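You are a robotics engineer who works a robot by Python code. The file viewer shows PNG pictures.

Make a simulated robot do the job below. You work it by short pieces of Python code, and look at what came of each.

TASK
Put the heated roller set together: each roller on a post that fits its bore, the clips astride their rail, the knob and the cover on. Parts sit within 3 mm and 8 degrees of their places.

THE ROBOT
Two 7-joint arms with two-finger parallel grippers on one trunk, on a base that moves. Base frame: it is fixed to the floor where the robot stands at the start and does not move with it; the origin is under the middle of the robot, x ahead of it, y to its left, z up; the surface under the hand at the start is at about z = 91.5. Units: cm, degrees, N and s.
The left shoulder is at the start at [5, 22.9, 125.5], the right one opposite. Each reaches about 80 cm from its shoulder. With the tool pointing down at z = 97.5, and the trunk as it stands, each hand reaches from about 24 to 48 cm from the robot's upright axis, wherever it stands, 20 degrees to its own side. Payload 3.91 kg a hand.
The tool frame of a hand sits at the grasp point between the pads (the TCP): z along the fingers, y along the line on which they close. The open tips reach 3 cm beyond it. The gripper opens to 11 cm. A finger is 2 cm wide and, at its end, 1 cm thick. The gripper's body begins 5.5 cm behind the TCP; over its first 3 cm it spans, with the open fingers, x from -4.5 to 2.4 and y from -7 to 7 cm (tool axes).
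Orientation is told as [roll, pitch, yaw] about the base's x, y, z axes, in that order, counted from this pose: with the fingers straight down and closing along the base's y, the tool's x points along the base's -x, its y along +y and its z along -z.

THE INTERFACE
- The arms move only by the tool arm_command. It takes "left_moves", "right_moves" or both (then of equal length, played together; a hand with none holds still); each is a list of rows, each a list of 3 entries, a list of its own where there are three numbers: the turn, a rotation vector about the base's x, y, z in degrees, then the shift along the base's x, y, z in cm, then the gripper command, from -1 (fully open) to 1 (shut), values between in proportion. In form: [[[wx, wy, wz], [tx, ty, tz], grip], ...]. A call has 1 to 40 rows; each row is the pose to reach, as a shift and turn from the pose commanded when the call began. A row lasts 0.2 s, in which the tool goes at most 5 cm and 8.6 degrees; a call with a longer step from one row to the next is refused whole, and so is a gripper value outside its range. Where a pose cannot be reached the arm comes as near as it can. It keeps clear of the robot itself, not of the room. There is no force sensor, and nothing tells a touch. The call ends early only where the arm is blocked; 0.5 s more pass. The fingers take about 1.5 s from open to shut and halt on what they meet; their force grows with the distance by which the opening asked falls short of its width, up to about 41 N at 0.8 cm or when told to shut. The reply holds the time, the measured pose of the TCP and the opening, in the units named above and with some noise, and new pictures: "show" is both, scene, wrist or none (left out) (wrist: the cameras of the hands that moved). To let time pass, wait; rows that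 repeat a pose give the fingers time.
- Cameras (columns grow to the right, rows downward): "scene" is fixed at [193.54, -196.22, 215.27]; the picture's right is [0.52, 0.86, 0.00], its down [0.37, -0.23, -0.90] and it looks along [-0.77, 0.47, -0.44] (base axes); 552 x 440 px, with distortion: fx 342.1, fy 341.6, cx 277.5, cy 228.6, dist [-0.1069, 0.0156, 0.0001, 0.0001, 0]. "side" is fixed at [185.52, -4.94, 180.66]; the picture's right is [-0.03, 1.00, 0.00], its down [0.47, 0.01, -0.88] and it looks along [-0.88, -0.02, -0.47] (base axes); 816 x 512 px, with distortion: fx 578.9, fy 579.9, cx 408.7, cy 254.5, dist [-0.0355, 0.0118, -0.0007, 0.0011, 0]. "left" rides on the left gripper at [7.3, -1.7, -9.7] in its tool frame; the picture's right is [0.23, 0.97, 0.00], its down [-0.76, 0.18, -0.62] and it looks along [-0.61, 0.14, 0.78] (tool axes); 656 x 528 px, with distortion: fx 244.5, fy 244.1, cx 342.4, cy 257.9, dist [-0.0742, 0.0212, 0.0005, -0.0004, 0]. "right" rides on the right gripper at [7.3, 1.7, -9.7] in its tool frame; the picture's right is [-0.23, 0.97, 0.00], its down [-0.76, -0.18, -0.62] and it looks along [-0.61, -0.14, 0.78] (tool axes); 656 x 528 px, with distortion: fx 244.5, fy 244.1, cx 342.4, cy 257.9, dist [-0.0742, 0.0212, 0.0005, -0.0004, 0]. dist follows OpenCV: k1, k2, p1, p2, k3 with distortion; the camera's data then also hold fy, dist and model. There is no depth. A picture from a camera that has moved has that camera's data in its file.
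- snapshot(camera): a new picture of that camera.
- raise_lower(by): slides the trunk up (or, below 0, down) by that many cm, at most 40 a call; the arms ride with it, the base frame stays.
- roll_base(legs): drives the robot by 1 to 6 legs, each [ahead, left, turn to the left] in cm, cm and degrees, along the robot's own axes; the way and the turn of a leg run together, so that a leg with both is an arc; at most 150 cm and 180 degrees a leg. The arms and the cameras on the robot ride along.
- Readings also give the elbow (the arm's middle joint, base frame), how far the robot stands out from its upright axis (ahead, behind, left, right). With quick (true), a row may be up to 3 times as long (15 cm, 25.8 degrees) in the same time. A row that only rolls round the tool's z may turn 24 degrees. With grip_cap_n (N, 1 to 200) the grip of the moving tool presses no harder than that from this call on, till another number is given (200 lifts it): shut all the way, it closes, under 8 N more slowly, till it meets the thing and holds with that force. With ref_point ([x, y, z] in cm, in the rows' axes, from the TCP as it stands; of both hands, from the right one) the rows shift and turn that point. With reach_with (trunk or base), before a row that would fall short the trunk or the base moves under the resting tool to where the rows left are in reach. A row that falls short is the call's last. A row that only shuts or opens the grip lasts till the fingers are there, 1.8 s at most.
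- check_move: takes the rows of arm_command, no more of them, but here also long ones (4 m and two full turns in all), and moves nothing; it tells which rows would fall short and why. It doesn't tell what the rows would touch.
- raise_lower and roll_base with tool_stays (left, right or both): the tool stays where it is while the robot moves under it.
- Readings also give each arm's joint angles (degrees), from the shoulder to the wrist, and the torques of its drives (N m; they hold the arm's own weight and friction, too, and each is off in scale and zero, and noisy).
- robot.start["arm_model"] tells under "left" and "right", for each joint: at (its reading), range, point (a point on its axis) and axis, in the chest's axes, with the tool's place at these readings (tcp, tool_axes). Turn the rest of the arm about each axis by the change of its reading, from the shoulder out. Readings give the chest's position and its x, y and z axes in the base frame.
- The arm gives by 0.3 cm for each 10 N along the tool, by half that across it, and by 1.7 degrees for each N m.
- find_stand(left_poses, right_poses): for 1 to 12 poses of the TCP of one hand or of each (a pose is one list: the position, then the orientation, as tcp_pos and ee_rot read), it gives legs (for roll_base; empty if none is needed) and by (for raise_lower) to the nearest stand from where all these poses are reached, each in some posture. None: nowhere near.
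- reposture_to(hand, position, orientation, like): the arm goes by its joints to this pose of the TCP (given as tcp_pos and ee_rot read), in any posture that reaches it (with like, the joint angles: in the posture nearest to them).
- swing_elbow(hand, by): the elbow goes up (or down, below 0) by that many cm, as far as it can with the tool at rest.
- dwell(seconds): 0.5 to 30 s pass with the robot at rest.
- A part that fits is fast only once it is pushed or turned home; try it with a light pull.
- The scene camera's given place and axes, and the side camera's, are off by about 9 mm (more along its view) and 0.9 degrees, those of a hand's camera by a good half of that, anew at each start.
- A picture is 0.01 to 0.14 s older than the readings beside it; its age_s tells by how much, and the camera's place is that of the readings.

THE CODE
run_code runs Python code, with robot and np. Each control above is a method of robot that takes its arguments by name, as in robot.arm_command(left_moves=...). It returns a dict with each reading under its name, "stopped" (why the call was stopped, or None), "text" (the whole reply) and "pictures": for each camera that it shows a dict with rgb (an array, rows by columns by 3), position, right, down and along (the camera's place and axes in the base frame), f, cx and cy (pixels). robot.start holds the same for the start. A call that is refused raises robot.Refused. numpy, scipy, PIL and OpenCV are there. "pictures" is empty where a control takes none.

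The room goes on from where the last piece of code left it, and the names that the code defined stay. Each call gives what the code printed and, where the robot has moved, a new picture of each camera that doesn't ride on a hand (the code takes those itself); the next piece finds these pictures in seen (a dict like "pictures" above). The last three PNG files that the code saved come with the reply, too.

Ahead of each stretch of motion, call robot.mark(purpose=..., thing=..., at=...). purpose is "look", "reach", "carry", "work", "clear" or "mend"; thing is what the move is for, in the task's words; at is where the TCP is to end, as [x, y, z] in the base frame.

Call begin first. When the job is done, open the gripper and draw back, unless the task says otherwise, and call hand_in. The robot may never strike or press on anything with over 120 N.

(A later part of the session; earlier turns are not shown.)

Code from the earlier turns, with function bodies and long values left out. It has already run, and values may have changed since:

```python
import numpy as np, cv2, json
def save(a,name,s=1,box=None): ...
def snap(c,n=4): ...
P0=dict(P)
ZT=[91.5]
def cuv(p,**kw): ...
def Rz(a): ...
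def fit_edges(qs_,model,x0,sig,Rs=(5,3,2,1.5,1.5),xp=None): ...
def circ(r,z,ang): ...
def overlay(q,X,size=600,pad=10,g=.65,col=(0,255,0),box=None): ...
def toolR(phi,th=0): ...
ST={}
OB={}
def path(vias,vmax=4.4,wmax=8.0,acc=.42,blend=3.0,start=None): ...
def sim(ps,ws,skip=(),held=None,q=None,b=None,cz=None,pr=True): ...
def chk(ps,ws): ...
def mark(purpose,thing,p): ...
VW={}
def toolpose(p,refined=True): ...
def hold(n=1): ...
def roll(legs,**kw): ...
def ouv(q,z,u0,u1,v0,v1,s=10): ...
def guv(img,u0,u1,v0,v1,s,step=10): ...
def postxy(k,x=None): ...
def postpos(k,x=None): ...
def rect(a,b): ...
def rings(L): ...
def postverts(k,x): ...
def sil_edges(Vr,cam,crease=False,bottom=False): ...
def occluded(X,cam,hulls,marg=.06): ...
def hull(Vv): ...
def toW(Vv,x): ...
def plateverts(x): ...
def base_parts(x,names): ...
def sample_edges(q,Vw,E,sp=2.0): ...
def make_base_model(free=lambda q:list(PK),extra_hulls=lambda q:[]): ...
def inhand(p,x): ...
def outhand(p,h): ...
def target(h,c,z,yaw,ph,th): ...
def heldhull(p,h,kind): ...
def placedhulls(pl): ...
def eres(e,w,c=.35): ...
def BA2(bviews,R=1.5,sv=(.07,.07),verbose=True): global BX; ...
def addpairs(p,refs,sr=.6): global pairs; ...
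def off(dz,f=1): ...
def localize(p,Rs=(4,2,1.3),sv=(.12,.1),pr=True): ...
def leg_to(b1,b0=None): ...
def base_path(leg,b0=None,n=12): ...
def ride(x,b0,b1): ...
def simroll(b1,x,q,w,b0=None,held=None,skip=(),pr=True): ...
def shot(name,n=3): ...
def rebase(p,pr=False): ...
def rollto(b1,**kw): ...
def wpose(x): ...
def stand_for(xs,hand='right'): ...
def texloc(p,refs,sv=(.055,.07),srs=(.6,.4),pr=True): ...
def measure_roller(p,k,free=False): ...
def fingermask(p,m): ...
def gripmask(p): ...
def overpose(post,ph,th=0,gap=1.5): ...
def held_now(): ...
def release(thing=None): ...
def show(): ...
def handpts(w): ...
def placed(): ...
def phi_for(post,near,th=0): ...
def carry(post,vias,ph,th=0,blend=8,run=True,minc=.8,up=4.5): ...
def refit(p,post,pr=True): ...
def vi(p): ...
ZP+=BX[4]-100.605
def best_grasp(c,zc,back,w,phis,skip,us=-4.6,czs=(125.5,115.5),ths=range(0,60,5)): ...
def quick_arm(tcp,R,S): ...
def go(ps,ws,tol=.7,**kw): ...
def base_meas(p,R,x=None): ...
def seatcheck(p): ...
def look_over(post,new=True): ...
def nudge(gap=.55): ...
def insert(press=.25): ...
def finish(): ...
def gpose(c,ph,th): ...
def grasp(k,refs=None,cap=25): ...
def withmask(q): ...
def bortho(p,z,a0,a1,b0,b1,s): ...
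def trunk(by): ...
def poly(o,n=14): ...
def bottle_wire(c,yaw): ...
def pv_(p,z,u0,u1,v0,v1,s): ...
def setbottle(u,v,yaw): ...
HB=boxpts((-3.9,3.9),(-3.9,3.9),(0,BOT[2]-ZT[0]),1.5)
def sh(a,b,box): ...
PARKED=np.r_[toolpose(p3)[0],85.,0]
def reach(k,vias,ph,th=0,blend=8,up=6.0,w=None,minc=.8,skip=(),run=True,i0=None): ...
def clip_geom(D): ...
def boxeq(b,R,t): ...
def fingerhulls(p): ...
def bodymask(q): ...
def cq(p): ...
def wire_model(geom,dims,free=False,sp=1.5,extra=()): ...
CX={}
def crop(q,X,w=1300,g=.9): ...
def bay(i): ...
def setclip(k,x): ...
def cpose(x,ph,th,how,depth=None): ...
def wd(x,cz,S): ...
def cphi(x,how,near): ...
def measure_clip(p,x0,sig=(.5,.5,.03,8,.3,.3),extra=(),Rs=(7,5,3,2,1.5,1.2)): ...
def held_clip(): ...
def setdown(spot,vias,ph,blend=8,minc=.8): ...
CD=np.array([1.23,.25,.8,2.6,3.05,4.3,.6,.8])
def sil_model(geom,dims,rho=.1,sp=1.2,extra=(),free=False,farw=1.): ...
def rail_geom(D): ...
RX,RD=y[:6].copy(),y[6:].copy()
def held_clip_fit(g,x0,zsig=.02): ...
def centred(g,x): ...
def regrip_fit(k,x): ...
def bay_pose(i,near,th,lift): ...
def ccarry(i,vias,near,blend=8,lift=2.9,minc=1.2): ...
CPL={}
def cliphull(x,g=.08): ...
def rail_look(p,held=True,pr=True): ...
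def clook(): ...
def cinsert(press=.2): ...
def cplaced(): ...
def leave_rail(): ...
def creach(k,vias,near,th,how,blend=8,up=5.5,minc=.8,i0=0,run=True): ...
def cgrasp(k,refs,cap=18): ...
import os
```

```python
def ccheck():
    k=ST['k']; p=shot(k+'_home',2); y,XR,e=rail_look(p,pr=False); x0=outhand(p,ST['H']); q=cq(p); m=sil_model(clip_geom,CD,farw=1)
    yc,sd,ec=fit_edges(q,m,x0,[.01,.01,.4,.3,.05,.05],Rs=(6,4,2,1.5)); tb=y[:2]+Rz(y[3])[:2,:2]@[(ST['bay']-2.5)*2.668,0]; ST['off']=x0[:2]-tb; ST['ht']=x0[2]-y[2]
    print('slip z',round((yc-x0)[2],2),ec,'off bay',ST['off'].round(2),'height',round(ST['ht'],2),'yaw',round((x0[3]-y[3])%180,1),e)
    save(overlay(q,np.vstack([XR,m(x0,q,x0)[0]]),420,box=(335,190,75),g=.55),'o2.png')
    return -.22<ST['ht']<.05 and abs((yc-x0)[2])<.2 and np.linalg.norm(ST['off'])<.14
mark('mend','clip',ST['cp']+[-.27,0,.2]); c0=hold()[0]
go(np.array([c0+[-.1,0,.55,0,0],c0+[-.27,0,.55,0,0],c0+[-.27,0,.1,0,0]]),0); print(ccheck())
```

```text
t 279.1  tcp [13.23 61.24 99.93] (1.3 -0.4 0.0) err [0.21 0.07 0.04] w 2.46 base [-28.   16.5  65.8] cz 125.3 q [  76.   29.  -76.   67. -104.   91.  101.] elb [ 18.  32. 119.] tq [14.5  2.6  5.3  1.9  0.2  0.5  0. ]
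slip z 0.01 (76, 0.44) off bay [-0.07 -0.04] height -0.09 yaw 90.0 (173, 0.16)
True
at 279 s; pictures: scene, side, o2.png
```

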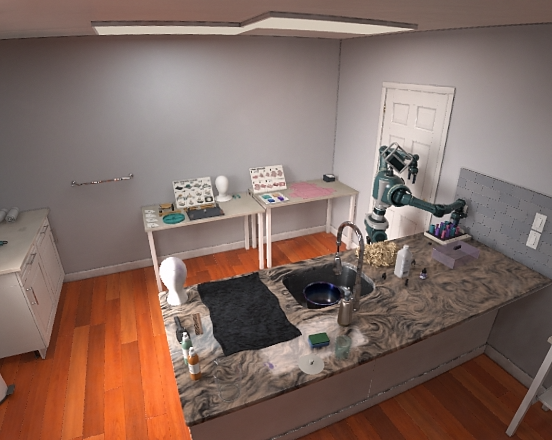

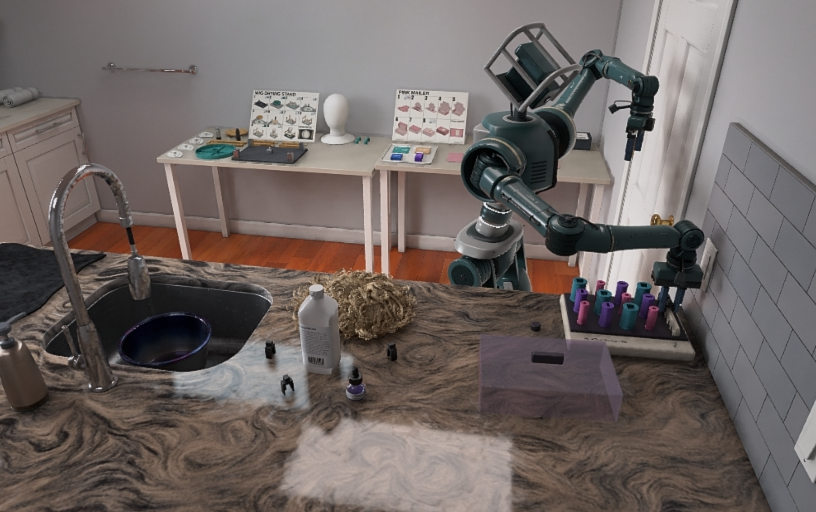

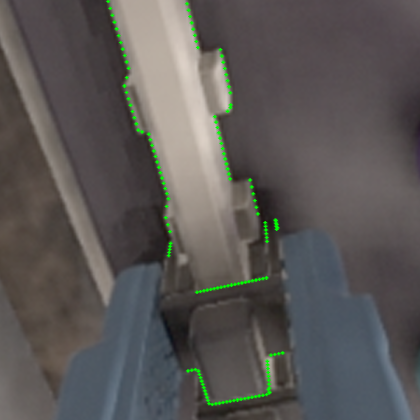

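```python
def cinsert(press=.3):
    c0=hold()[0]; d=ST['d']*[.6,.9]-[.03,0]; tot=ST['x'][2]-ST['zs']+press
    zs=[.25,.7,1.2,1.7,2.2,tot-.3,tot]; fs=[.7,1,1,1,1,1,1]
    go(np.array([c0+np.r_[d*f,-z,ST['dy']*f,0] for z,f in zip(zs,fs)]),0); return ccheck()
def rm(*fs):
    for f in fs:
        if os.path.exists(f): os.remove(f)
cplaced(); release('clip')
if creach('c1',leave_rail()+[[34,0,107,-45,0]],-51,0,'across',blend=[2.5,5,8],i0=5,minc=1.2) and cgrasp('c1',[P0['side'],VW['pink2_pre'],VW['pink3_pre']]):
    c=hold()[0]
    if ccarry(3,[[c[0]-.5,c[1]+1,108,c[3],0],[27,22,110,-20,0]],1.4,blend=[5,15]) and clook():
        if cinsert(): print('OK'); rm('o0.png','o1.png')
```

```text
t 279.9  tcp [ 13.37  61.24 100.09] (1.3 -0.4 0.0) err [0.35 0.08 0.05] w 3.27 base [-28.   16.5  65.8] cz 125.3 q [  76.   29.  -76.   67. -104.   91.  101.] elb [ 18.  31. 119.] tq [16.1  0.8  5.9  1.6  0.1  0.  -0. ]
sim n 21 err 0.0 q [ 77. 130. -99.  85. -80.  72.  70.] elbow [ 10. -15. 129.] [(0.4, 'c6', 0), (0.7, 'c4', 0), (0.7, 'wall', 0), (1.3, 'rail', 0), (1.5, 'pur1', 0)]
t 284.6  tcp [ 38.42  -7.73 101.23] (-51.5 -0.4 0.2) err [ 0.41 -0.05 -0.15] w 4.8 base [-28.   16.5  65.8] cz 125.4 q [ 78. 130. -99.  84. -80.  73.  69.] elb [ 11. -15. 129.] tq [-4.   4.2  6.6 -0.5 -0.1  0.1  0. ]
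tex [-0.07 -0.    0.  ] sd [0.01 0.01 0.01] 327 0.3
clip [38.04 -7.72 91.46 39.25  0.01 -0.01] (111, 0.2)
t 287.1  tcp [37.91 -7.76 96.02] (-51.0 -0.3 -0.0) err [-0.13 -0.04  0.16] w 2.46 base [-28.   16.5  65.8] cz 125.4 q [  84.  128. -109.   82.  -82.   67.   69.] elb [ 11. -15. 126.] tq [-3.7  2.4  5.7 -0.6  0.1  0.   0. ]
tex [ 0.04 -0.06  0.01] sd [0.01 0.01 0.01] 506 0.25
held [37.96 -7.75 91.45 39.02  0.    0.  ] (74, 0.25) [-0.04   0.02   4.583]
sim n 23 err 0.02 q [  77.   29.  -71.   64. -106.   96.   97.] elbow [ 18.  31. 120.] [(0.5, 'rail', 22), (0.7, 'wall', 21), (1.1, 'c6', 22), (1.6, 'bottle', 0), (1.7, 'table', 0)]
at seat [(0.71, 'wall'), (0.85, 'rail'), (1.0, 'c6'), (1.43, 'pur1')]
t 292.1  tcp [ 15.95  61.43 103.02] (1.2 0.0 0.1) err [-0.04  0.18 -0.18] w 2.46 base [-28.   16.5  65.8] cz 125.5 q [  76.   29.  -70.   64. -106.   96.   97.] elb [ 18.  31. 120.] tq [15.8  1.7  5.6  2.4  0.   0.   0.1]
loc [ 0.034 -0.129 -0.013 -0.064 -0.021 -0.028] sd [0.023 0.027 0.017] 323 0.33
rail [ 0.089 -0.014  0.017  0.088] [0.015 0.009 0.034 0.083] (103, 0.13)
slip [-0.   -0.04 -0.  ] (73, 0.25)
shift [0.028 0.01 ] turn 0.14 lift 2.77 tilt [-0.06 -0.16]
t 293.8  tcp [ 15.89  61.42 100.22] (1.2 0.0 0.0) err [-0.16  0.18  0.2 ] w 2.46 base [-28.   16.5  65.8] cz 125.5 q [  74.   28.  -71.   63. -108.   93.   96.] elb [ 18.  32. 119.] tq [14.1  0.9  5.2  1.5  0.  -0.2  0. ]
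slip z 0.01 (75, 0.39) off bay [-0.14  0.02] height -0.07 yaw 89.9 (107, 0.18)
at 294 s; pictures: scene, side, o0.png, o1.png, o2.png
```

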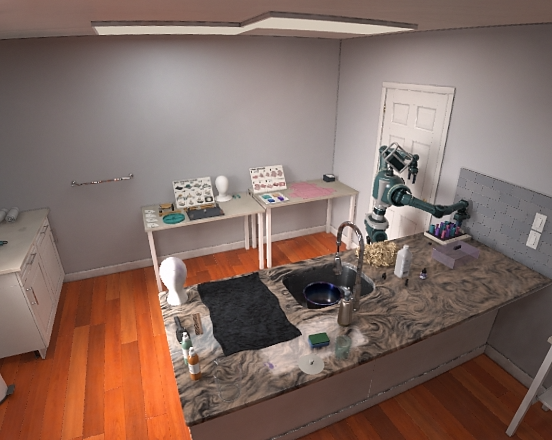

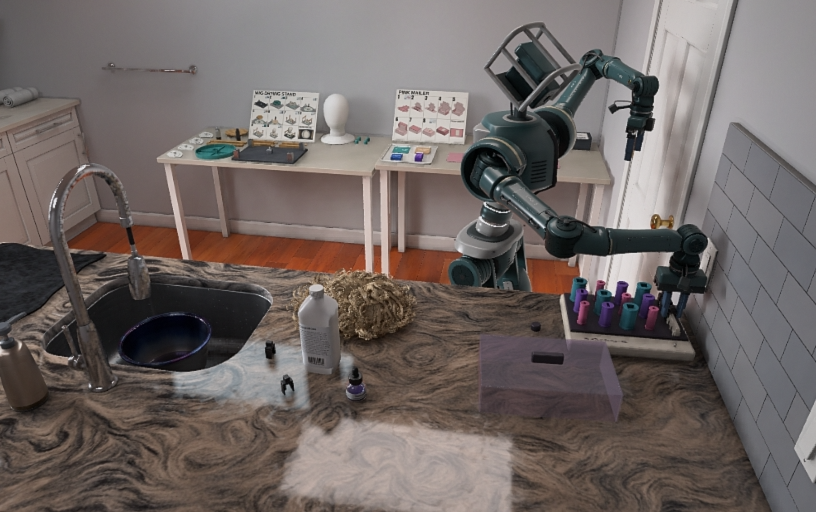

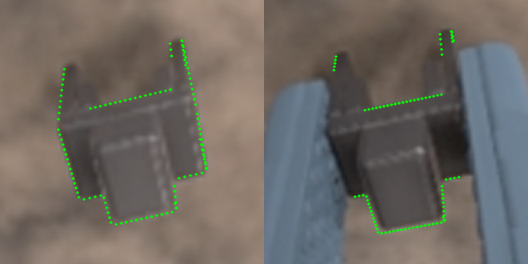

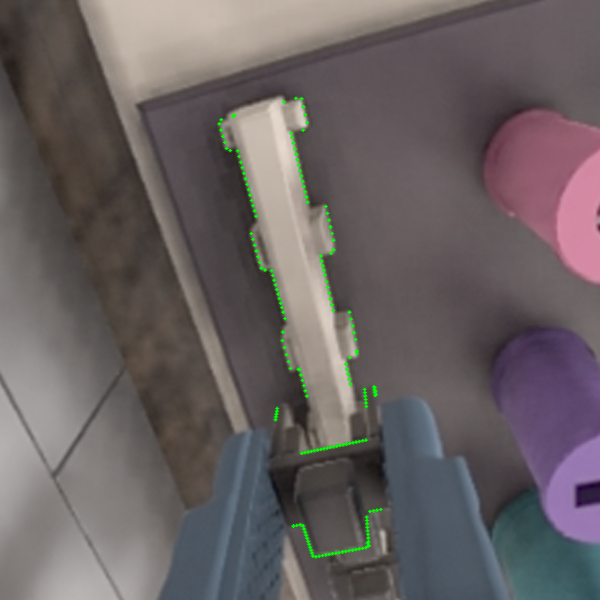

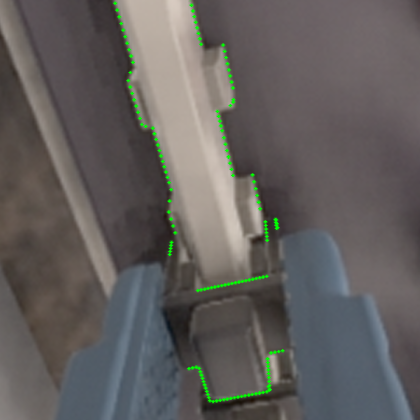

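```python
cplaced(); release('clip')
p1=path(leave_rail()+[[36,25,116,70,0]],blend=[2.5,6]); ws=np.interp(np.arange(len(p1)),[5,11],[ST['cw'],10.0]); q,e,best=sim(p1,ws); t=chk(p1,ws); print(t)
b1=np.array([-27.7,-14.3,66.]); y=simroll(b1,p1[-1],q,10)
p2=path([[PARKED[0],PARKED[1]+7,116,85,0],[PARKED[0],PARKED[1],114,85,0]],start=y,blend=4); q2,e,best2=sim(p2,10,q=q,b=b1)
if 'every row' in t and best['wall'][0]>.45 and best2['bottle'][0]>1.5:
    mark('reach','bottle, to put it back',PARKED)
    if go(p1,ws):
        rollto(b1)
        p2=path([[PARKED[0],PARKED[1]+7,116,85,0],[PARKED[0],PARKED[1],114,85,0]],blend=4); t=chk(p2,10); print(t)
        if not ST['r']['stopped'] and 'every row' in t and go(p2,10.2):
            p=shot('bottle_pre2'); texloc(p,[P0['side'],VW['pink3_pre'],VW['pink2_pre']]); rebase(p); q=cuv(p)
            cm=lambda x,q,xv:(circ(x[3],0,np.linspace(0,2*np.pi,40))[0]+x[:3],circ(x[3],0,np.linspace(0,2*np.pi,40))[1],np.ones(40))
            y0,_,e0=fit_edges(cuv(VW['bottle_pre']),cm,[49.45,3.25,113.2,1.6],[.5,.5,.001,.2],Rs=(8,5,3,2)); y1,_,e1=fit_edges(q,cm,[PARKED[0],PARKED[1],113.2,y0[3]],[.5,.5,.001,.05],Rs=(8,5,3,2)); print(y0.round(2),e0,y1.round(2),e1,PARKED.round(2))
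            save(overlay(q,cm(y1,q,y1)[0],400,box=(342,230,110),g=1.2),'o1.png')
```

```text
t 294.4  tcp [ 15.88  61.43 100.19] (1.2 0.0 0.1) err [-0.17  0.18  0.02] w 3.24 base [-28.   16.5  65.8] cz 125.4 q [  74.   28.  -71.   63. -108.   93.   96.] elb [ 18.  32. 118.] tq [16.   2.1  6.   2.3  0.   0.   0.1]
sim n 14 err 0.0 q [ 76.  93. -60.  95. -88. 106.  -2.] elbow [ 23.  -1. 126.] [(0.4, 'c1', 0), (0.7, 'wall', 0), (1.1, 'c6', 0), (1.4, 'pur1', 0), (1.4, 'rail', 0)]
every row is in reach
roll: body u max -6.5 left arm v max 64.1 hand ends [ 36.3  -5.6 116.   70.2   0. ] [(11.7, 'cover'), (11.8, 'bottle'), (13.4, 'wig'), (16.2, 'dropper')]
sim n 7 err 0.02 q [ 76. 112. -69.  80. -86.  98. -49.] elbow [ 18. -39. 129.] [(2.6, 'bottle', 6), (11.5, 'wig', 6), (13.2, 'dropper', 3), (16.1, 'c3', 6), (19.5, 'table', 6)]
t 297.6  tcp [ 35.83  25.08 116.06] (70.0 0.1 0.1) err [-0.17  0.08  0.06] w 9.98 base [-28.   16.5  65.8] cz 125.5 q [ 74.  94. -58.  95. -87. 106.  -2.] elb [ 23.  -1. 127.] tq [ 5.2  4.4  7.1  0.7 -0.  -0.   0. ]
t 300.0  tcp [ 36.56  -5.27 116.03] (69.9 -0.3 0.0) err [0. 0. 0.] w 9.98 base [-27.5 -13.8  66.5] cz 125.5 q [ 74.  94. -58.  95. -88. 106.  -2.] elb [ 24. -31. 126.] tq [ 5.3  4.7  6.6  0.1  0.1 -0.  -0. ]
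every row is in reach
t 302.0  tcp [ 43.52 -23.38 114.  ] (84.9 -0.1 0.3) err [-0.12  0.2   0.  ] w 10.23 base [-27.5 -13.8  66.5] cz 125.2 q [ 72. 113. -67.  82. -84.  97. -49.] elb [ 18. -39. 129.] tq [ 1.3  5.8  6.9 -0.   0.  -0.   0. ]
tex [-0.04 -0.05  0.03] sd [0.02 0.03 0.02] 244 0.35
[ 49.48   3.17 113.2    1.57] (40, 0.12) [ 43.64 -23.69 113.2    1.58] (40, 0.15) [ 43.64 -23.58 108.41  85.     0.  ]
at 302 s; pictures: scene, side, o1.png
```

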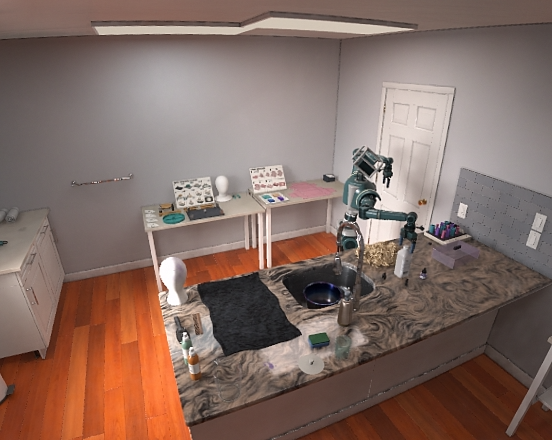

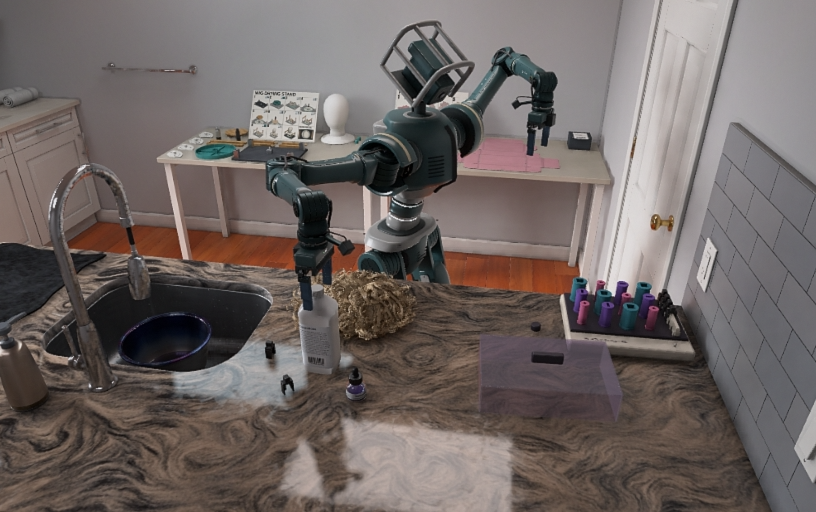

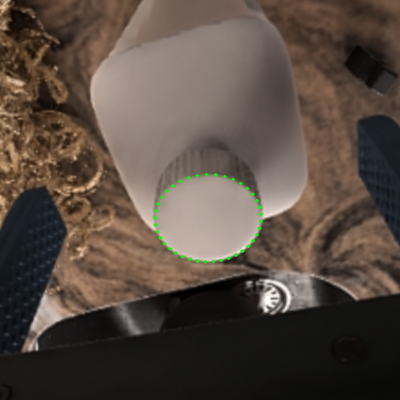

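```python
G=np.array([43.64,-23.6,108.45,85,0]); ps=path([G],vmax=2.2); go(np.vstack([ps,ps[-1]]),np.r_[np.full(len(ps),10.2),0],grip_cap_n=40)
if abs(ST['w']-7.59)<.15:
    p=shot('bottle_grip2',2); texloc(p,[VW['bottle_pre2']]); rebase(p); G=hold()[0]; del OB['bottle']
    HOME=np.array([49.5,3.25,G[2],95,0]); mark('carry','bottle, back to its place',HOME)
    ps=path([G+[0,0,3,0,0],[43.4,-7,G[2]+3,90,0],HOME+[-.5,0,3,0,0],HOME+[0,0,.5,0,0]],vmax=3.5,acc=.33,blend=[2.5,5,2.5]); ps=np.vstack([ps,HOME+[0,0,.1,0,0],HOME+[0,0,-.15,0,0]])
    q,e,best=sim(ps,7.6,held=HB,skip=('table',)); t=chk(ps,0); print(t)
    if 'every row' in t and min(v[0] for v in best.values())>1.5:
        go(ps,0); p3=shot('bottle_down2',2); texloc(p3,[VW['bottle_grip'],VW['bottle_pre']]); print(toolpose(p3)[0].round(2),sh(p['f32'].mean(2),p3['f32'].mean(2),(295,255,385,285)))
```

```text
t 304.5  tcp [ 43.55 -23.7  108.39] (84.9 -0.1 0.4) err [-0.09 -0.1  -0.06] w 7.56 base [-27.5 -13.8  66.5] cz 125.2 q [ 71. 114. -78.  83. -82.  86. -49.] elb [ 18. -39. 129.] tq [ 1.   5.7  6.5 -0.1  0.  -0.1 -0. ]
tex [-0.13  0.06 -0.12] sd [0.02 0.02 0.01] 380 0.6
sim n 14 err 0.02 q [  78.   64.  -60.   43. -108.   99.  -52.] elbow [ 26. -15. 123.] [(2.4, 'dropper', 3), (5.4, 'wig', 3), (5.5, 'c3', 0), (5.7, 'cover', 13), (9.1, 'c2', 0)]
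every row is in reach
t 307.6  tcp [ 49.61   3.21 108.37] (95.0 -0.3 0.2) err [ 0.11 -0.04  0.26] w 7.56 base [-27.5 -13.8  66.5] cz 125.7 q [  78.   63.  -60.   42. -108.   99.  -53.] elb [ 26. -15. 123.] tq [11.   4.   4.6  2.2  0.2  0.  -0. ]
tex [-0.05 -0.07  0.04] sd [0.01 0.01 0.  ] 1105 0.37
[ 49.63   3.17 108.43] (np.int64(0), np.int64(0), 0.89)
at 308 s; pictures: scene, side
```

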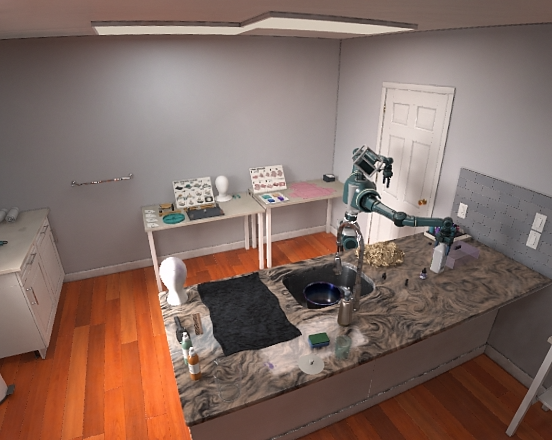

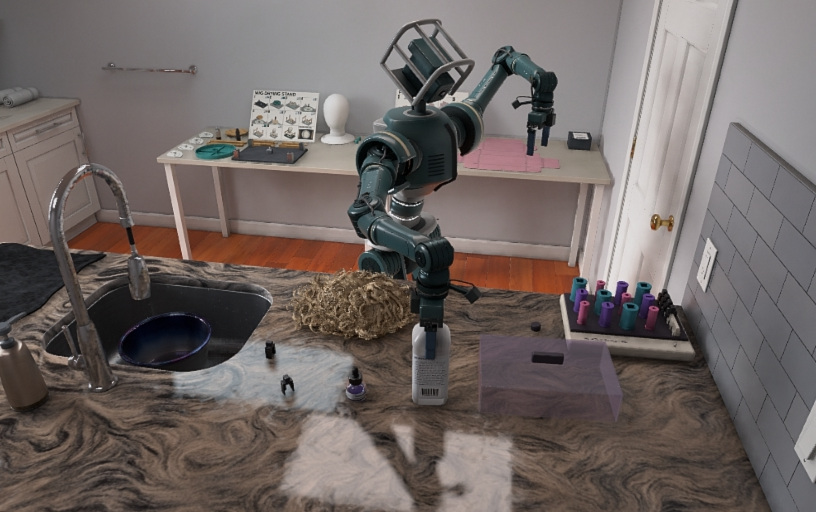

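```python
import inspect
s=snap('side',2); save(s['rgb'],'o0.png',1.5)
save(VW['bottle_down2']['rgb'],'o1.png',1.2)
```

```text
at 308 s; pictures: o0.png, o1.png
```

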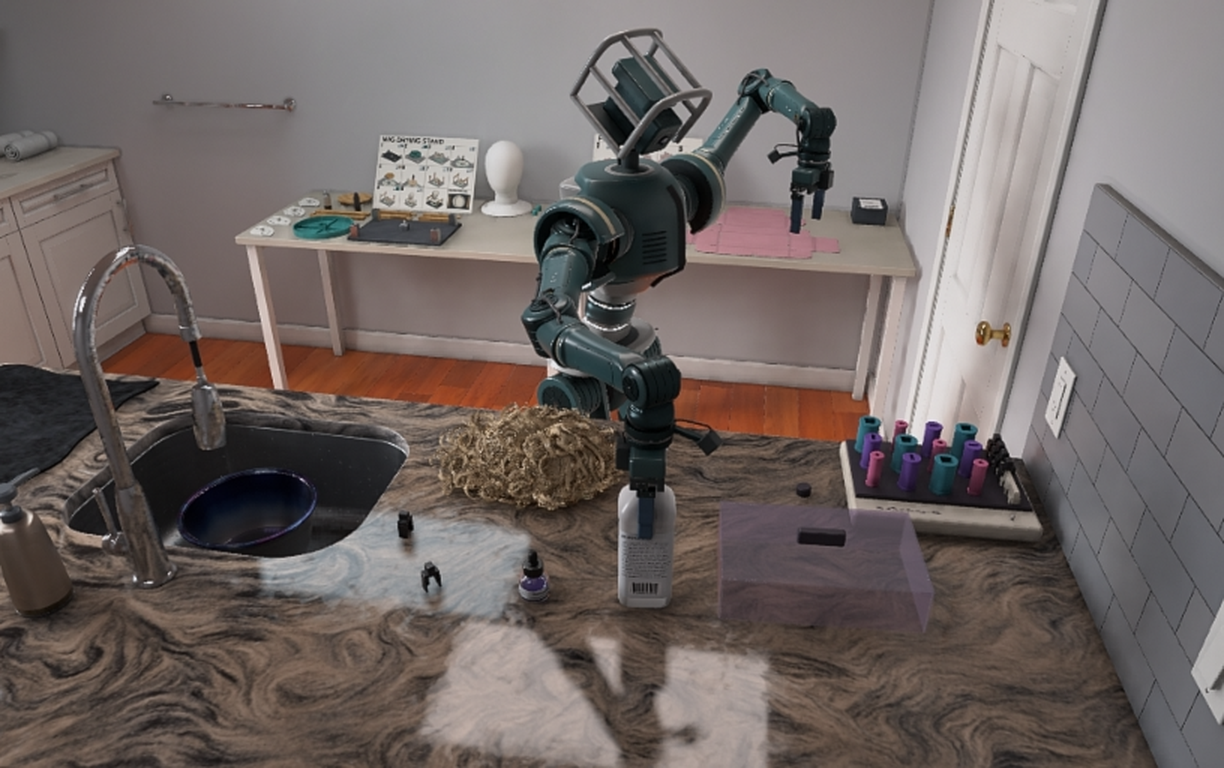

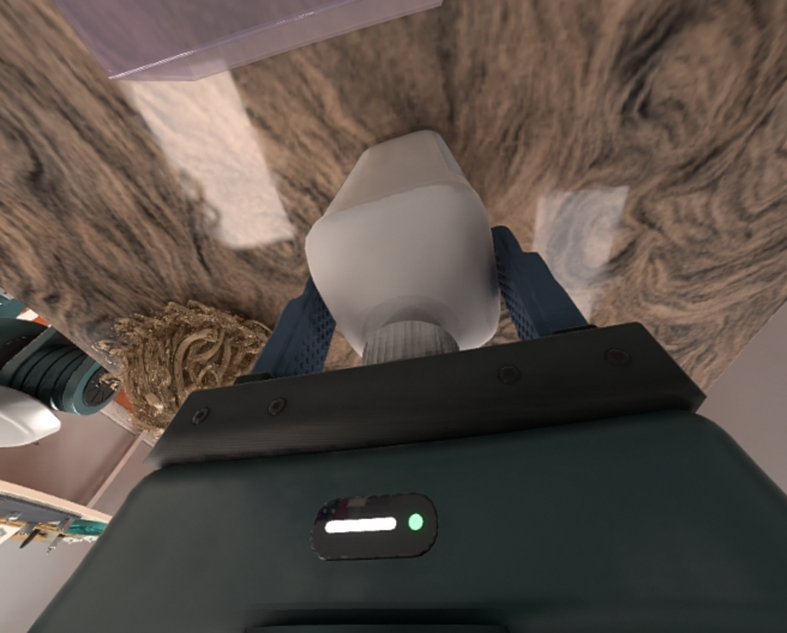

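```python
setbottle(49.6,3.2,5); ST['wo']=9.8; ST['k']='bottle'
print(ST['cp'],ST['p'])
x=CX['c3']; ph=cphi(x,'across',50); print(ph)
for th in (0,6,10,14):
    R=toolR(ph,th); g=cpose(x,ph,th,'across'); end=g.copy(); end[:3]+=(np.array([0,0,1.])-R[:,2])/2*5.5
    vias=[[49.55,3.2,114.5,95,0],[50,-7,114.5,95,0],[52,-24,110,55,th]]
    ps=path(vias+[end],blend=[2.5,4,8],start=np.r_[49.5,3.25,108.3,95,0]); ws=np.interp(np.arange(len(ps)),[6,11],[9.8,4.8])
    print(th,len(ps)); q,e,b=sim(ps,ws); ps2=path([g],vmax=2.3,start=end); sim(ps2,4,q=q,skip=('c3',))
    print(chk(np.vstack([ps,ps2]),4.8)[:300])
print(np.c_[ps,ws].round(1))
```

```text
[ 49.5         3.25      108.1055649] [ 49.60778894   3.20566323 108.37      ]
43.78985653107799
0 12
sim n 12 err 0.01 q [ 61.  92. -83.  32. -71.  79. -38.] elbow [ 24. -30. 125.] [(1.1, 'bottle', 0), (3.2, 'c3', 11), (6.8, 'table', 11), (8.7, 'dropper', 8), (12.0, 'cover', 0)]
sim n 5 err 0.02 q [ 53.  85. -91.  25. -56.  72. -43.] elbow [ 25. -27. 123.] [(1.3, 'table', 4), (9.1, 'dropper', 4), (10.5, 'c2', 4), (14.2, 'wig', 4), (22.1, 'bottle', 4)]
every row is in reach
6 13
sim n 13 err 0.01 q [ 65.  98. -90.  43. -65.  71. -37.] elbow [ 23. -33. 127.] [(1.1, 'bottle', 0), (3.1, 'c3', 12), (6.7, 'table', 12), (8.8, 'dropper', 9), (11.8, 'cover', 0)]
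sim n 5 err 0.02 q [  62.   92. -103.   36.  -50.   63.  -42.] elbow [ 24. -30. 125.] [(1.2, 'table', 4), (9.6, 'c2', 4), (9.7, 'dropper', 4), (15.0, 'wig', 4), (22.6, 'bottle', 4)]
every row is in reach
10 13
sim n 13 err 0.01 q [ 68. 102. -94.  48. -63.  66. -37.] elbow [ 22. -34. 127.] [(1.1, 'bottle', 0), (3.1, 'c3', 12), (6.6, 'table', 12), (8.7, 'dropper', 9), (11.9, 'cover', 0)]
sim n 5 err 0.02 q [  67.   96. -108.   42.  -49.   59.  -42.] elbow [ 23. -32. 126.] [(1.1, 'table', 4), (8.9, 'c2', 4), (10.1, 'dropper', 4), (14.6, 'wig', 4), (22.9, 'bottle', 3)]
every row is in reach
14 13
sim n 13 err 0.01 q [ 70. 105. -97.  52. -60.  61. -37.] elbow [ 21. -36. 128.] [(1.1, 'bottle', 0), (2.9, 'c3', 12), (6.3, 'table', 12), (8.7, 'dropper', 9), (11.5, 'c2', 12)]
sim n 5 err 0.02 q [  72.   98. -112.   46.  -47.   54.  -43.] elbow [ 23. -33. 126.] [(0.9, 'table', 4), (8.3, 'c2', 4), (10.5, 'dropper', 4), (14.3, 'wig', 4), (23.2, 'bottle', 4)]
every row is in reach
[[ 49.5   3.2 110.   95.    0.    9.8]
 [ 49.6   2.9 113.4  95.    0.    9.8]
 [ 49.7  -0.9 114.5  95.    0.    9.8]
 [ 49.9  -5.  114.4  94.4   0.2   9.8]
 [ 50.3  -9.  113.9  89.7   1.9   9.8]
 [ 50.6 -12.3 113.1  82.6   4.3   9.8]
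 [ 51.  -15.3 112.3  75.5   6.8   9.8]
 [ 51.3 -18.3 111.4  68.4   9.2   8.8]
 [ 51.7 -21.4 109.9  61.3  11.4   7.8]
 [ 52.2 -24.6 107.6  54.1  13.1   6.8]
 [ 52.7 -27.3 104.5  48.3  13.9   5.8]
 [ 53.  -28.8 102.2  45.3  14.    4.8]
 [ 53.2 -29.5 101.   43.8  14.    4.8]]
at 308 s; pictures: scene, side
```

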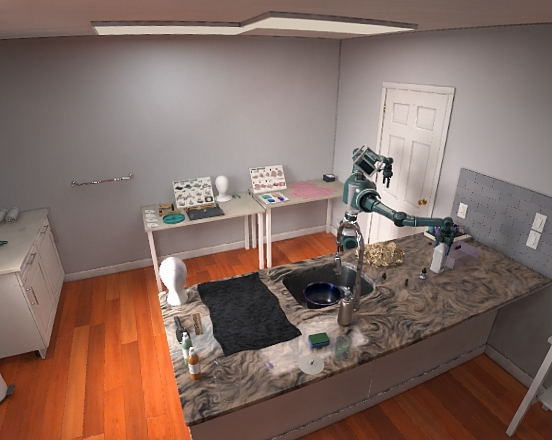

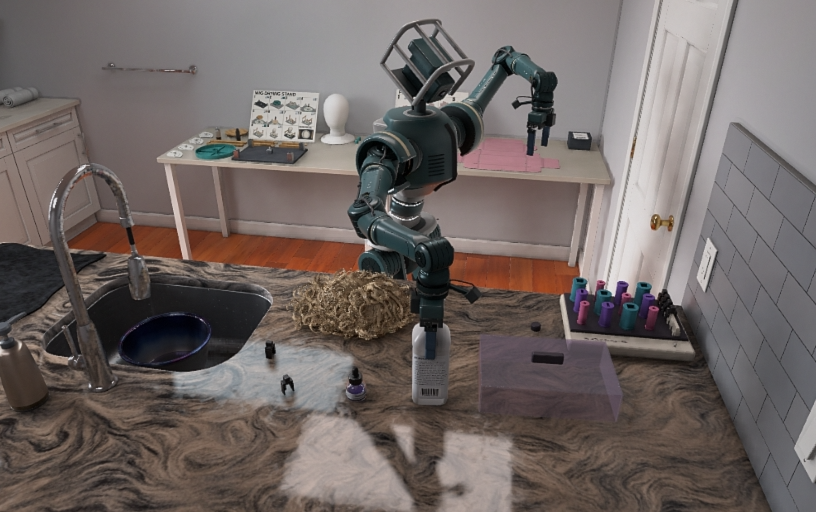

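```python
ST['cp']=np.array([49.56,3.22,108.25])
release('bottle')
print(creach('c3',[[49.58,3.2,114.7,95,0],[50,-7,114.7,95,0],[52,-24,110,55,9]],50,9,'across',blend=[2.5,4,8],i0=6))
save(VW['c3_pre']['rgb'],'o1.png',1.2)
```

```text
t 308.4  tcp [ 49.63   3.2  108.33] (95.0 -0.3 0.2) err [ 0.07 -0.02 -0.07] w 9.79 base [-27.5 -13.8  66.5] cz 125.7 q [  78.   63.  -60.   42. -108.   99.  -53.] elb [ 26. -15. 123.] tq [11.6  2.9  4.3  2.1  0.1 -0.   0. ]
sim n 13 err 0.01 q [ 67. 101. -93.  47. -63.  68. -36.] elbow [ 22. -34. 127.] [(1.2, 'bottle', 0), (3.1, 'c3', 12), (6.6, 'table', 12), (8.7, 'dropper', 9), (12.0, 'cover', 0)]
t 311.6  tcp [ 53.5  -29.14 101.22] (43.8 8.7 0.1) err [ 0.04  0.08 -0.08] w 4.83 base [-27.5 -13.8  66.5] cz 124.9 q [ 68. 101. -91.  47. -66.  69. -36.] elb [ 22. -34. 126.] tq [ 1.2  7.8  4.8 -1.1  0.1 -0.1 -0. ]
True
at 312 s; pictures: scene, side, o1.png
```

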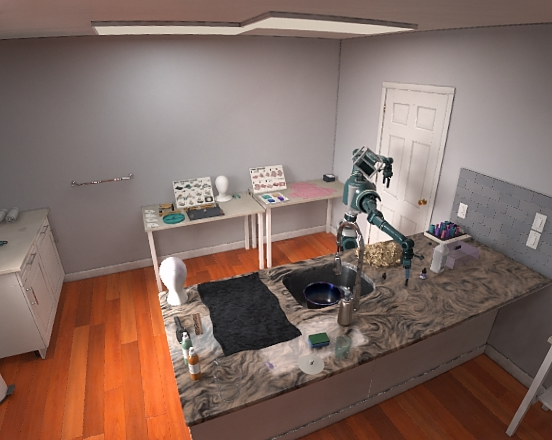

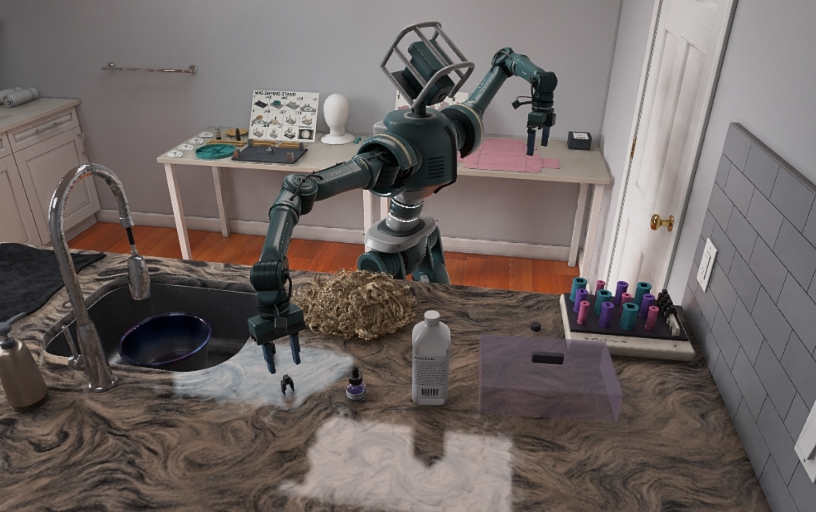

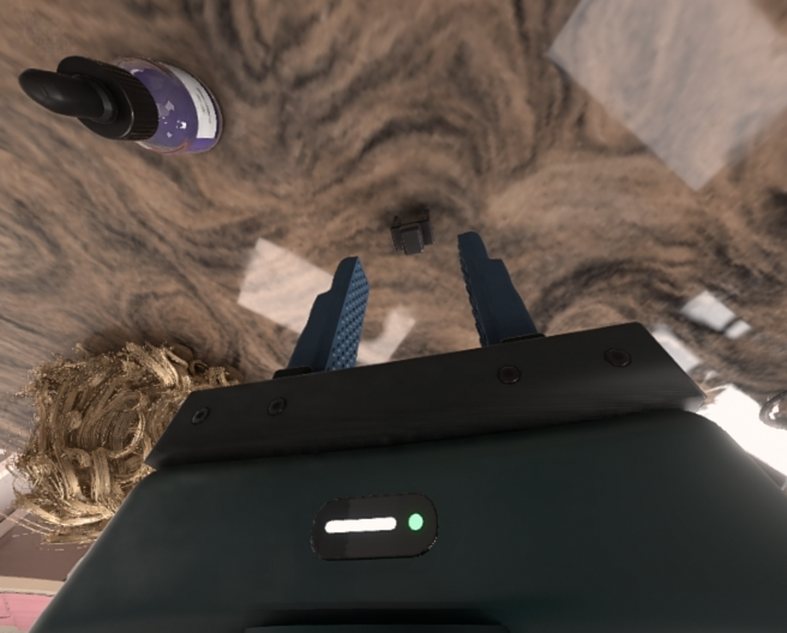

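```python
print(cgrasp('c3',[P0['side'],VW['pur3_pre'],VW['pink3_pre'],VW['bottle_pre2']]))
```

```text
tex [-0.04 -0.07  0.03] sd [0.01 0.01 0.01] 571 0.32
clip [ 53.91 -28.74  91.45 129.33   0.02   0.01] (79, 0.38)
t 313.9  tcp [ 53.6  -29.02  95.74] (39.2 8.6 0.0) err [-0.05 -0.06 -0.08] w 2.43 base [-27.5 -13.8  66.5] cz 124.9 q [  65.   96. -103.   43.  -54.   60.  -35.] elb [ 23. -32. 125.] tq [ 1.9  8.4  4.  -2.1  0.2 -0.2  0. ]
tex [0.01 0.01 0.07] sd [0.01 0.01 0.  ] 692 0.27
held [ 54.1  -28.72  91.45 129.4    0.     0.  ] (66, 0.29) [-0.088  0.02   4.425]
True
at 314 s; pictures: scene, side, o0.png
```

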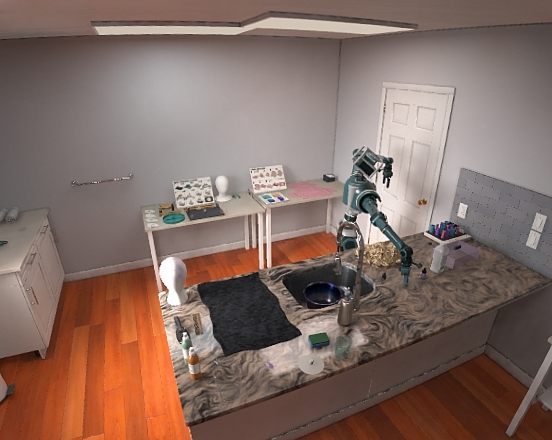

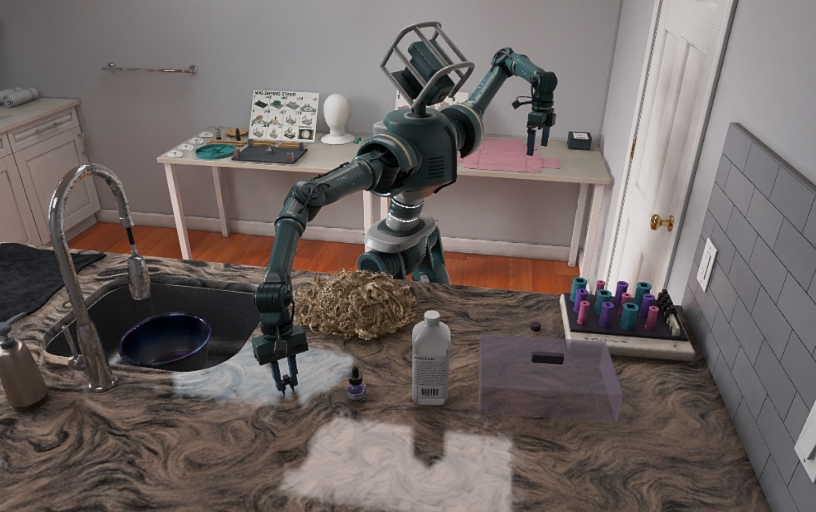

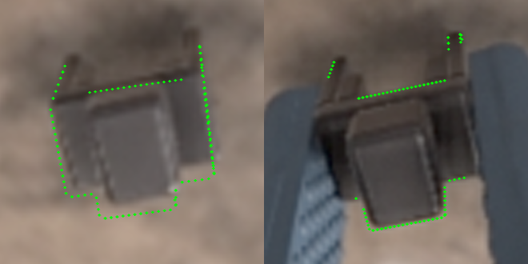

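```python
c=hold()[0]; th=ST['th']
ps=path([[c[0]-.5,c[1],103.5,c[3],th],[43,-24,110,32,th],[31,-12,111,18,th]],blend=[3,8])
q,e,b=sim(ps,ST['w'],held=held_clip()); print(chk(ps,0))
S3=[-27.7,16.5,66]
y=simroll(S3,ps[-1],q,ST['w'],held=held_clip())
tg=bay_pose(4,1.4,th,2.9)
p2=path([np.r_[tg[0]+1.5,tg[1]-7,tg[2]+5.8,tg[3:]],tg+[0,-.15,5,0,0],tg,tg-[0,0,3.2,0,0]],start=y,blend=[6,2.5,0.1]); sim(p2,ST['w'],held=held_clip(),q=q,b=np.array(S3)); print(tg)
```

```text
sim n 11 err 0.01 q [ 57. 122. -61. 121. -83.  76.  53.] elbow [ 16. -40. 134.] [(1.6, 'table', 0), (5.1, 'wig', 10), (9.9, 'c2', 0), (10.3, 'dropper', 0), (16.3, 'bottle', 8)]
every row is in reach
roll: body u max -6.3 left arm v max 64.1 hand ends [ 30.8  17.8 111.   17.5   9. ] [(5.1, 'wig'), (7.5, 'cover'), (11.0, 'bottle'), (15.1, 'table')]
sim n 14 err 0.01 q [  64.   24.  -52.   65. -133.  102.   92.] elbow [ 16.  32. 113.] [(-0.7, 'rail', 13), (-0.3, 'base', 13), (0.4, 'c1', 13), (0.7, 'wall', 13), (2.4, 'pink1', 13)]
[ 18.0170593   61.30131159 103.00004927   1.37586938   9.        ]
at 314 s; pictures: scene, side
```

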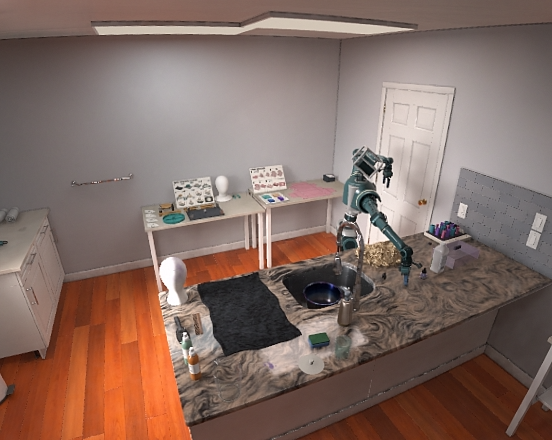

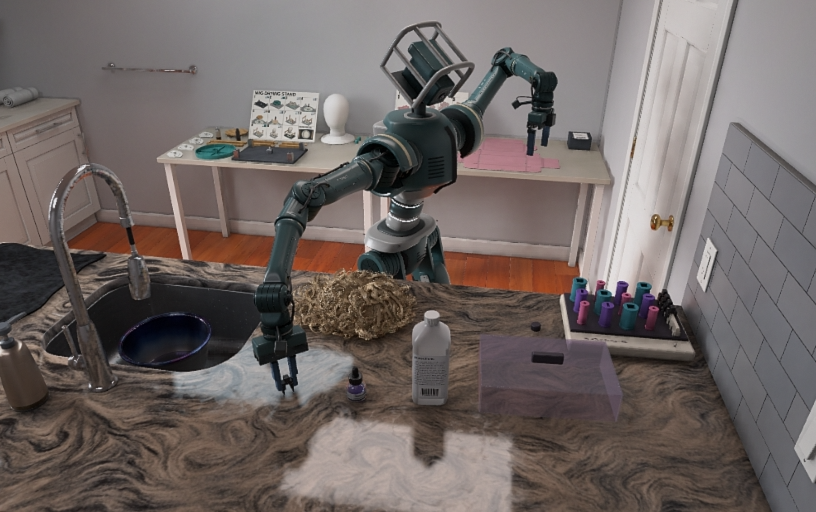

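```python
mark('carry','clip',tg-[0,0,2.9,0,0])
ok=go(ps,0)
if ok:
    rollto(S3); print(ST['b'],ST['cp'],ST['ph'],ST['th'])
    print(ccarry(4,[],1.4))
    print(clook())
```

```text
t 316.5  tcp [ 30.91 -11.77 111.08] (18.1 8.6 0.3) err [-0.09  0.23  0.08] w 2.43 base [-27.5 -13.8  66.5] cz 125.1 q [ 58. 120. -61. 121. -84.  77.  53.] elb [ 16. -40. 133.] tq [ 1.5  7.   6.6 -1.3 -0.  -0.1  0. ]
t 318.9  tcp [ 30.88  18.42 111.02] (17.9 8.5 0.2) err [0. 0. 0.] w 2.43 base [-27.6  17.   65.5] cz 125.1 q [ 58. 120. -61. 121. -84.  77.  53.] elb [ 16. -10. 133.] tq [ 1.1  6.5  6.3 -1.1 -0.1 -0.   0. ]
[-27.59200548  16.96603176  65.5       ] [ 30.87992948  18.42360593 111.02      ] 17.81486734569367 9.0
sim n 14 err 0.01 q [  68.   25.  -54.   67. -129.  105.   94.] elbow [ 17.  32. 115.] [(0.5, 'rail', 13), (0.7, 'wall', 13), (1.0, 'c1', 13), (2.4, 'pink1', 9), (2.8, 'pur1', 13)]
at seat [(0.62, 'c1'), (0.69, 'wall'), (0.7, 'rail'), (1.99, 'pink1')]
t 321.9  tcp [ 18.09  61.35 103.06] (1.4 8.7 0.3) err [0.08 0.05 0.06] w 2.43 base [-27.6  17.   65.5] cz 124.8 q [  77.   29.  -72.   66. -114.   98.   98.] elb [ 19.  32. 119.] tq [16.1  2.   6.   1.6 -0.1  0.  -0. ]
True
loc [ 0.072 -0.095  0.001 -0.073 -0.03  -0.049] sd [0.026 0.028 0.022] 333 0.32
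rail [0.095 0.    0.012 0.019] [0.02  0.016 0.038 0.131] (52, 0.12)
slip [ 0.   -0.02 -0.  ] (70, 0.46)
shift [-0.037  0.037] turn -0.13 lift 3.07 tilt [-0.37 -0.03]
True
at 322 s; pictures: scene, side, o1.png
```

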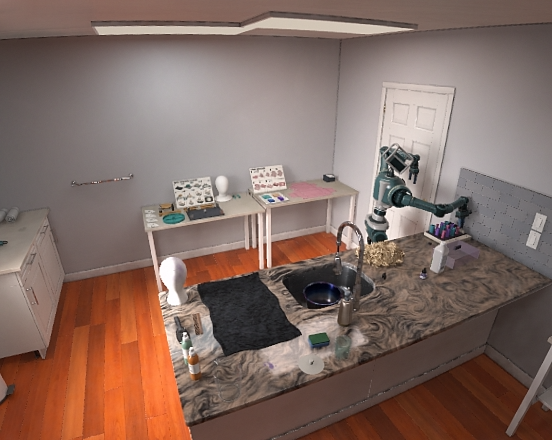

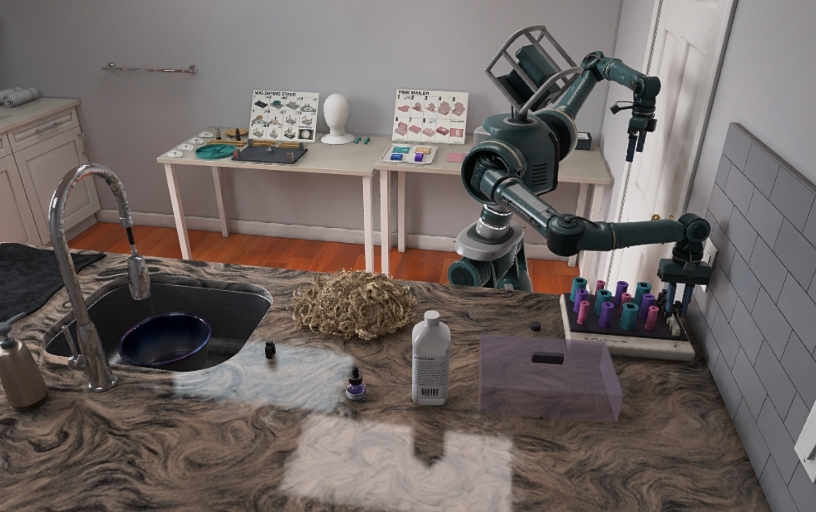

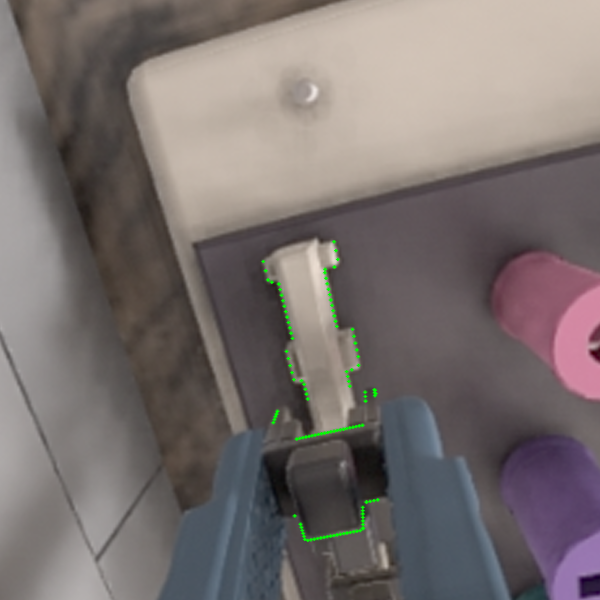

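```python
print(cinsert())
```

```text
t 323.6  tcp [ 17.87  61.34 100.  ] (1.5 8.6 0.1) err [-0.24  0.01  0.19] w 2.43 base [-27.6  17.   65.5] cz 124.8 q [  74.   28.  -73.   66. -115.   94.   98.] elb [ 19.  32. 118.] tq [12.9  2.6  4.4  1.5 -0.2  0.1 -0. ]
slip z -0.08 (64, 0.38) off bay [-0.2  -0.05] height -0.09 yaw 90.2 (52, 0.14)
False
at 324 s; pictures: scene, side, o2.png
```

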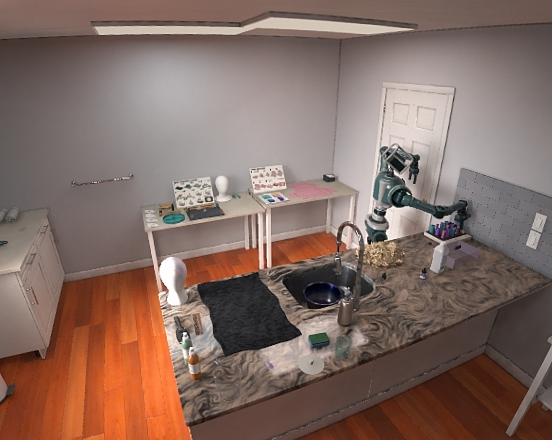

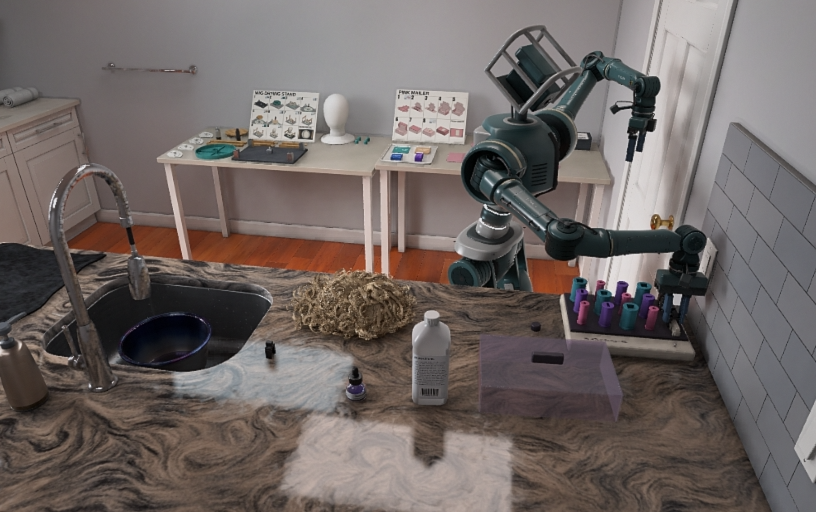

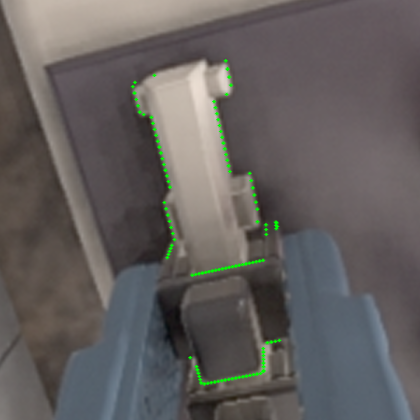

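```python
c0=hold()[0]
mark('carry','clip',c0)
go(np.array([c0+[.04,0.02,.36,0,0],c0+[.08,.03,.36,0,0],c0+[.08,.03,.08,0,0]]),0); print(ccheck())
```

```text
t 324.3  tcp [ 18.02  61.36 100.14] (1.2 8.6 0.1) err [-0.18 -0.    0.25] w 2.43 base [-27.6  17.   65.5] cz 124.8 q [  74.   29.  -73.   66. -115.   94.   98.] elb [ 19.  32. 118.] tq [13.3  1.8  4.5  1.2 -0.3  0.2  0. ]
slip z -0.07 (61, 0.32) off bay [-0.07 -0.05] height -0.07 yaw 90.0 (48, 0.14)
True
at 324 s; pictures: scene, side, o2.png
```

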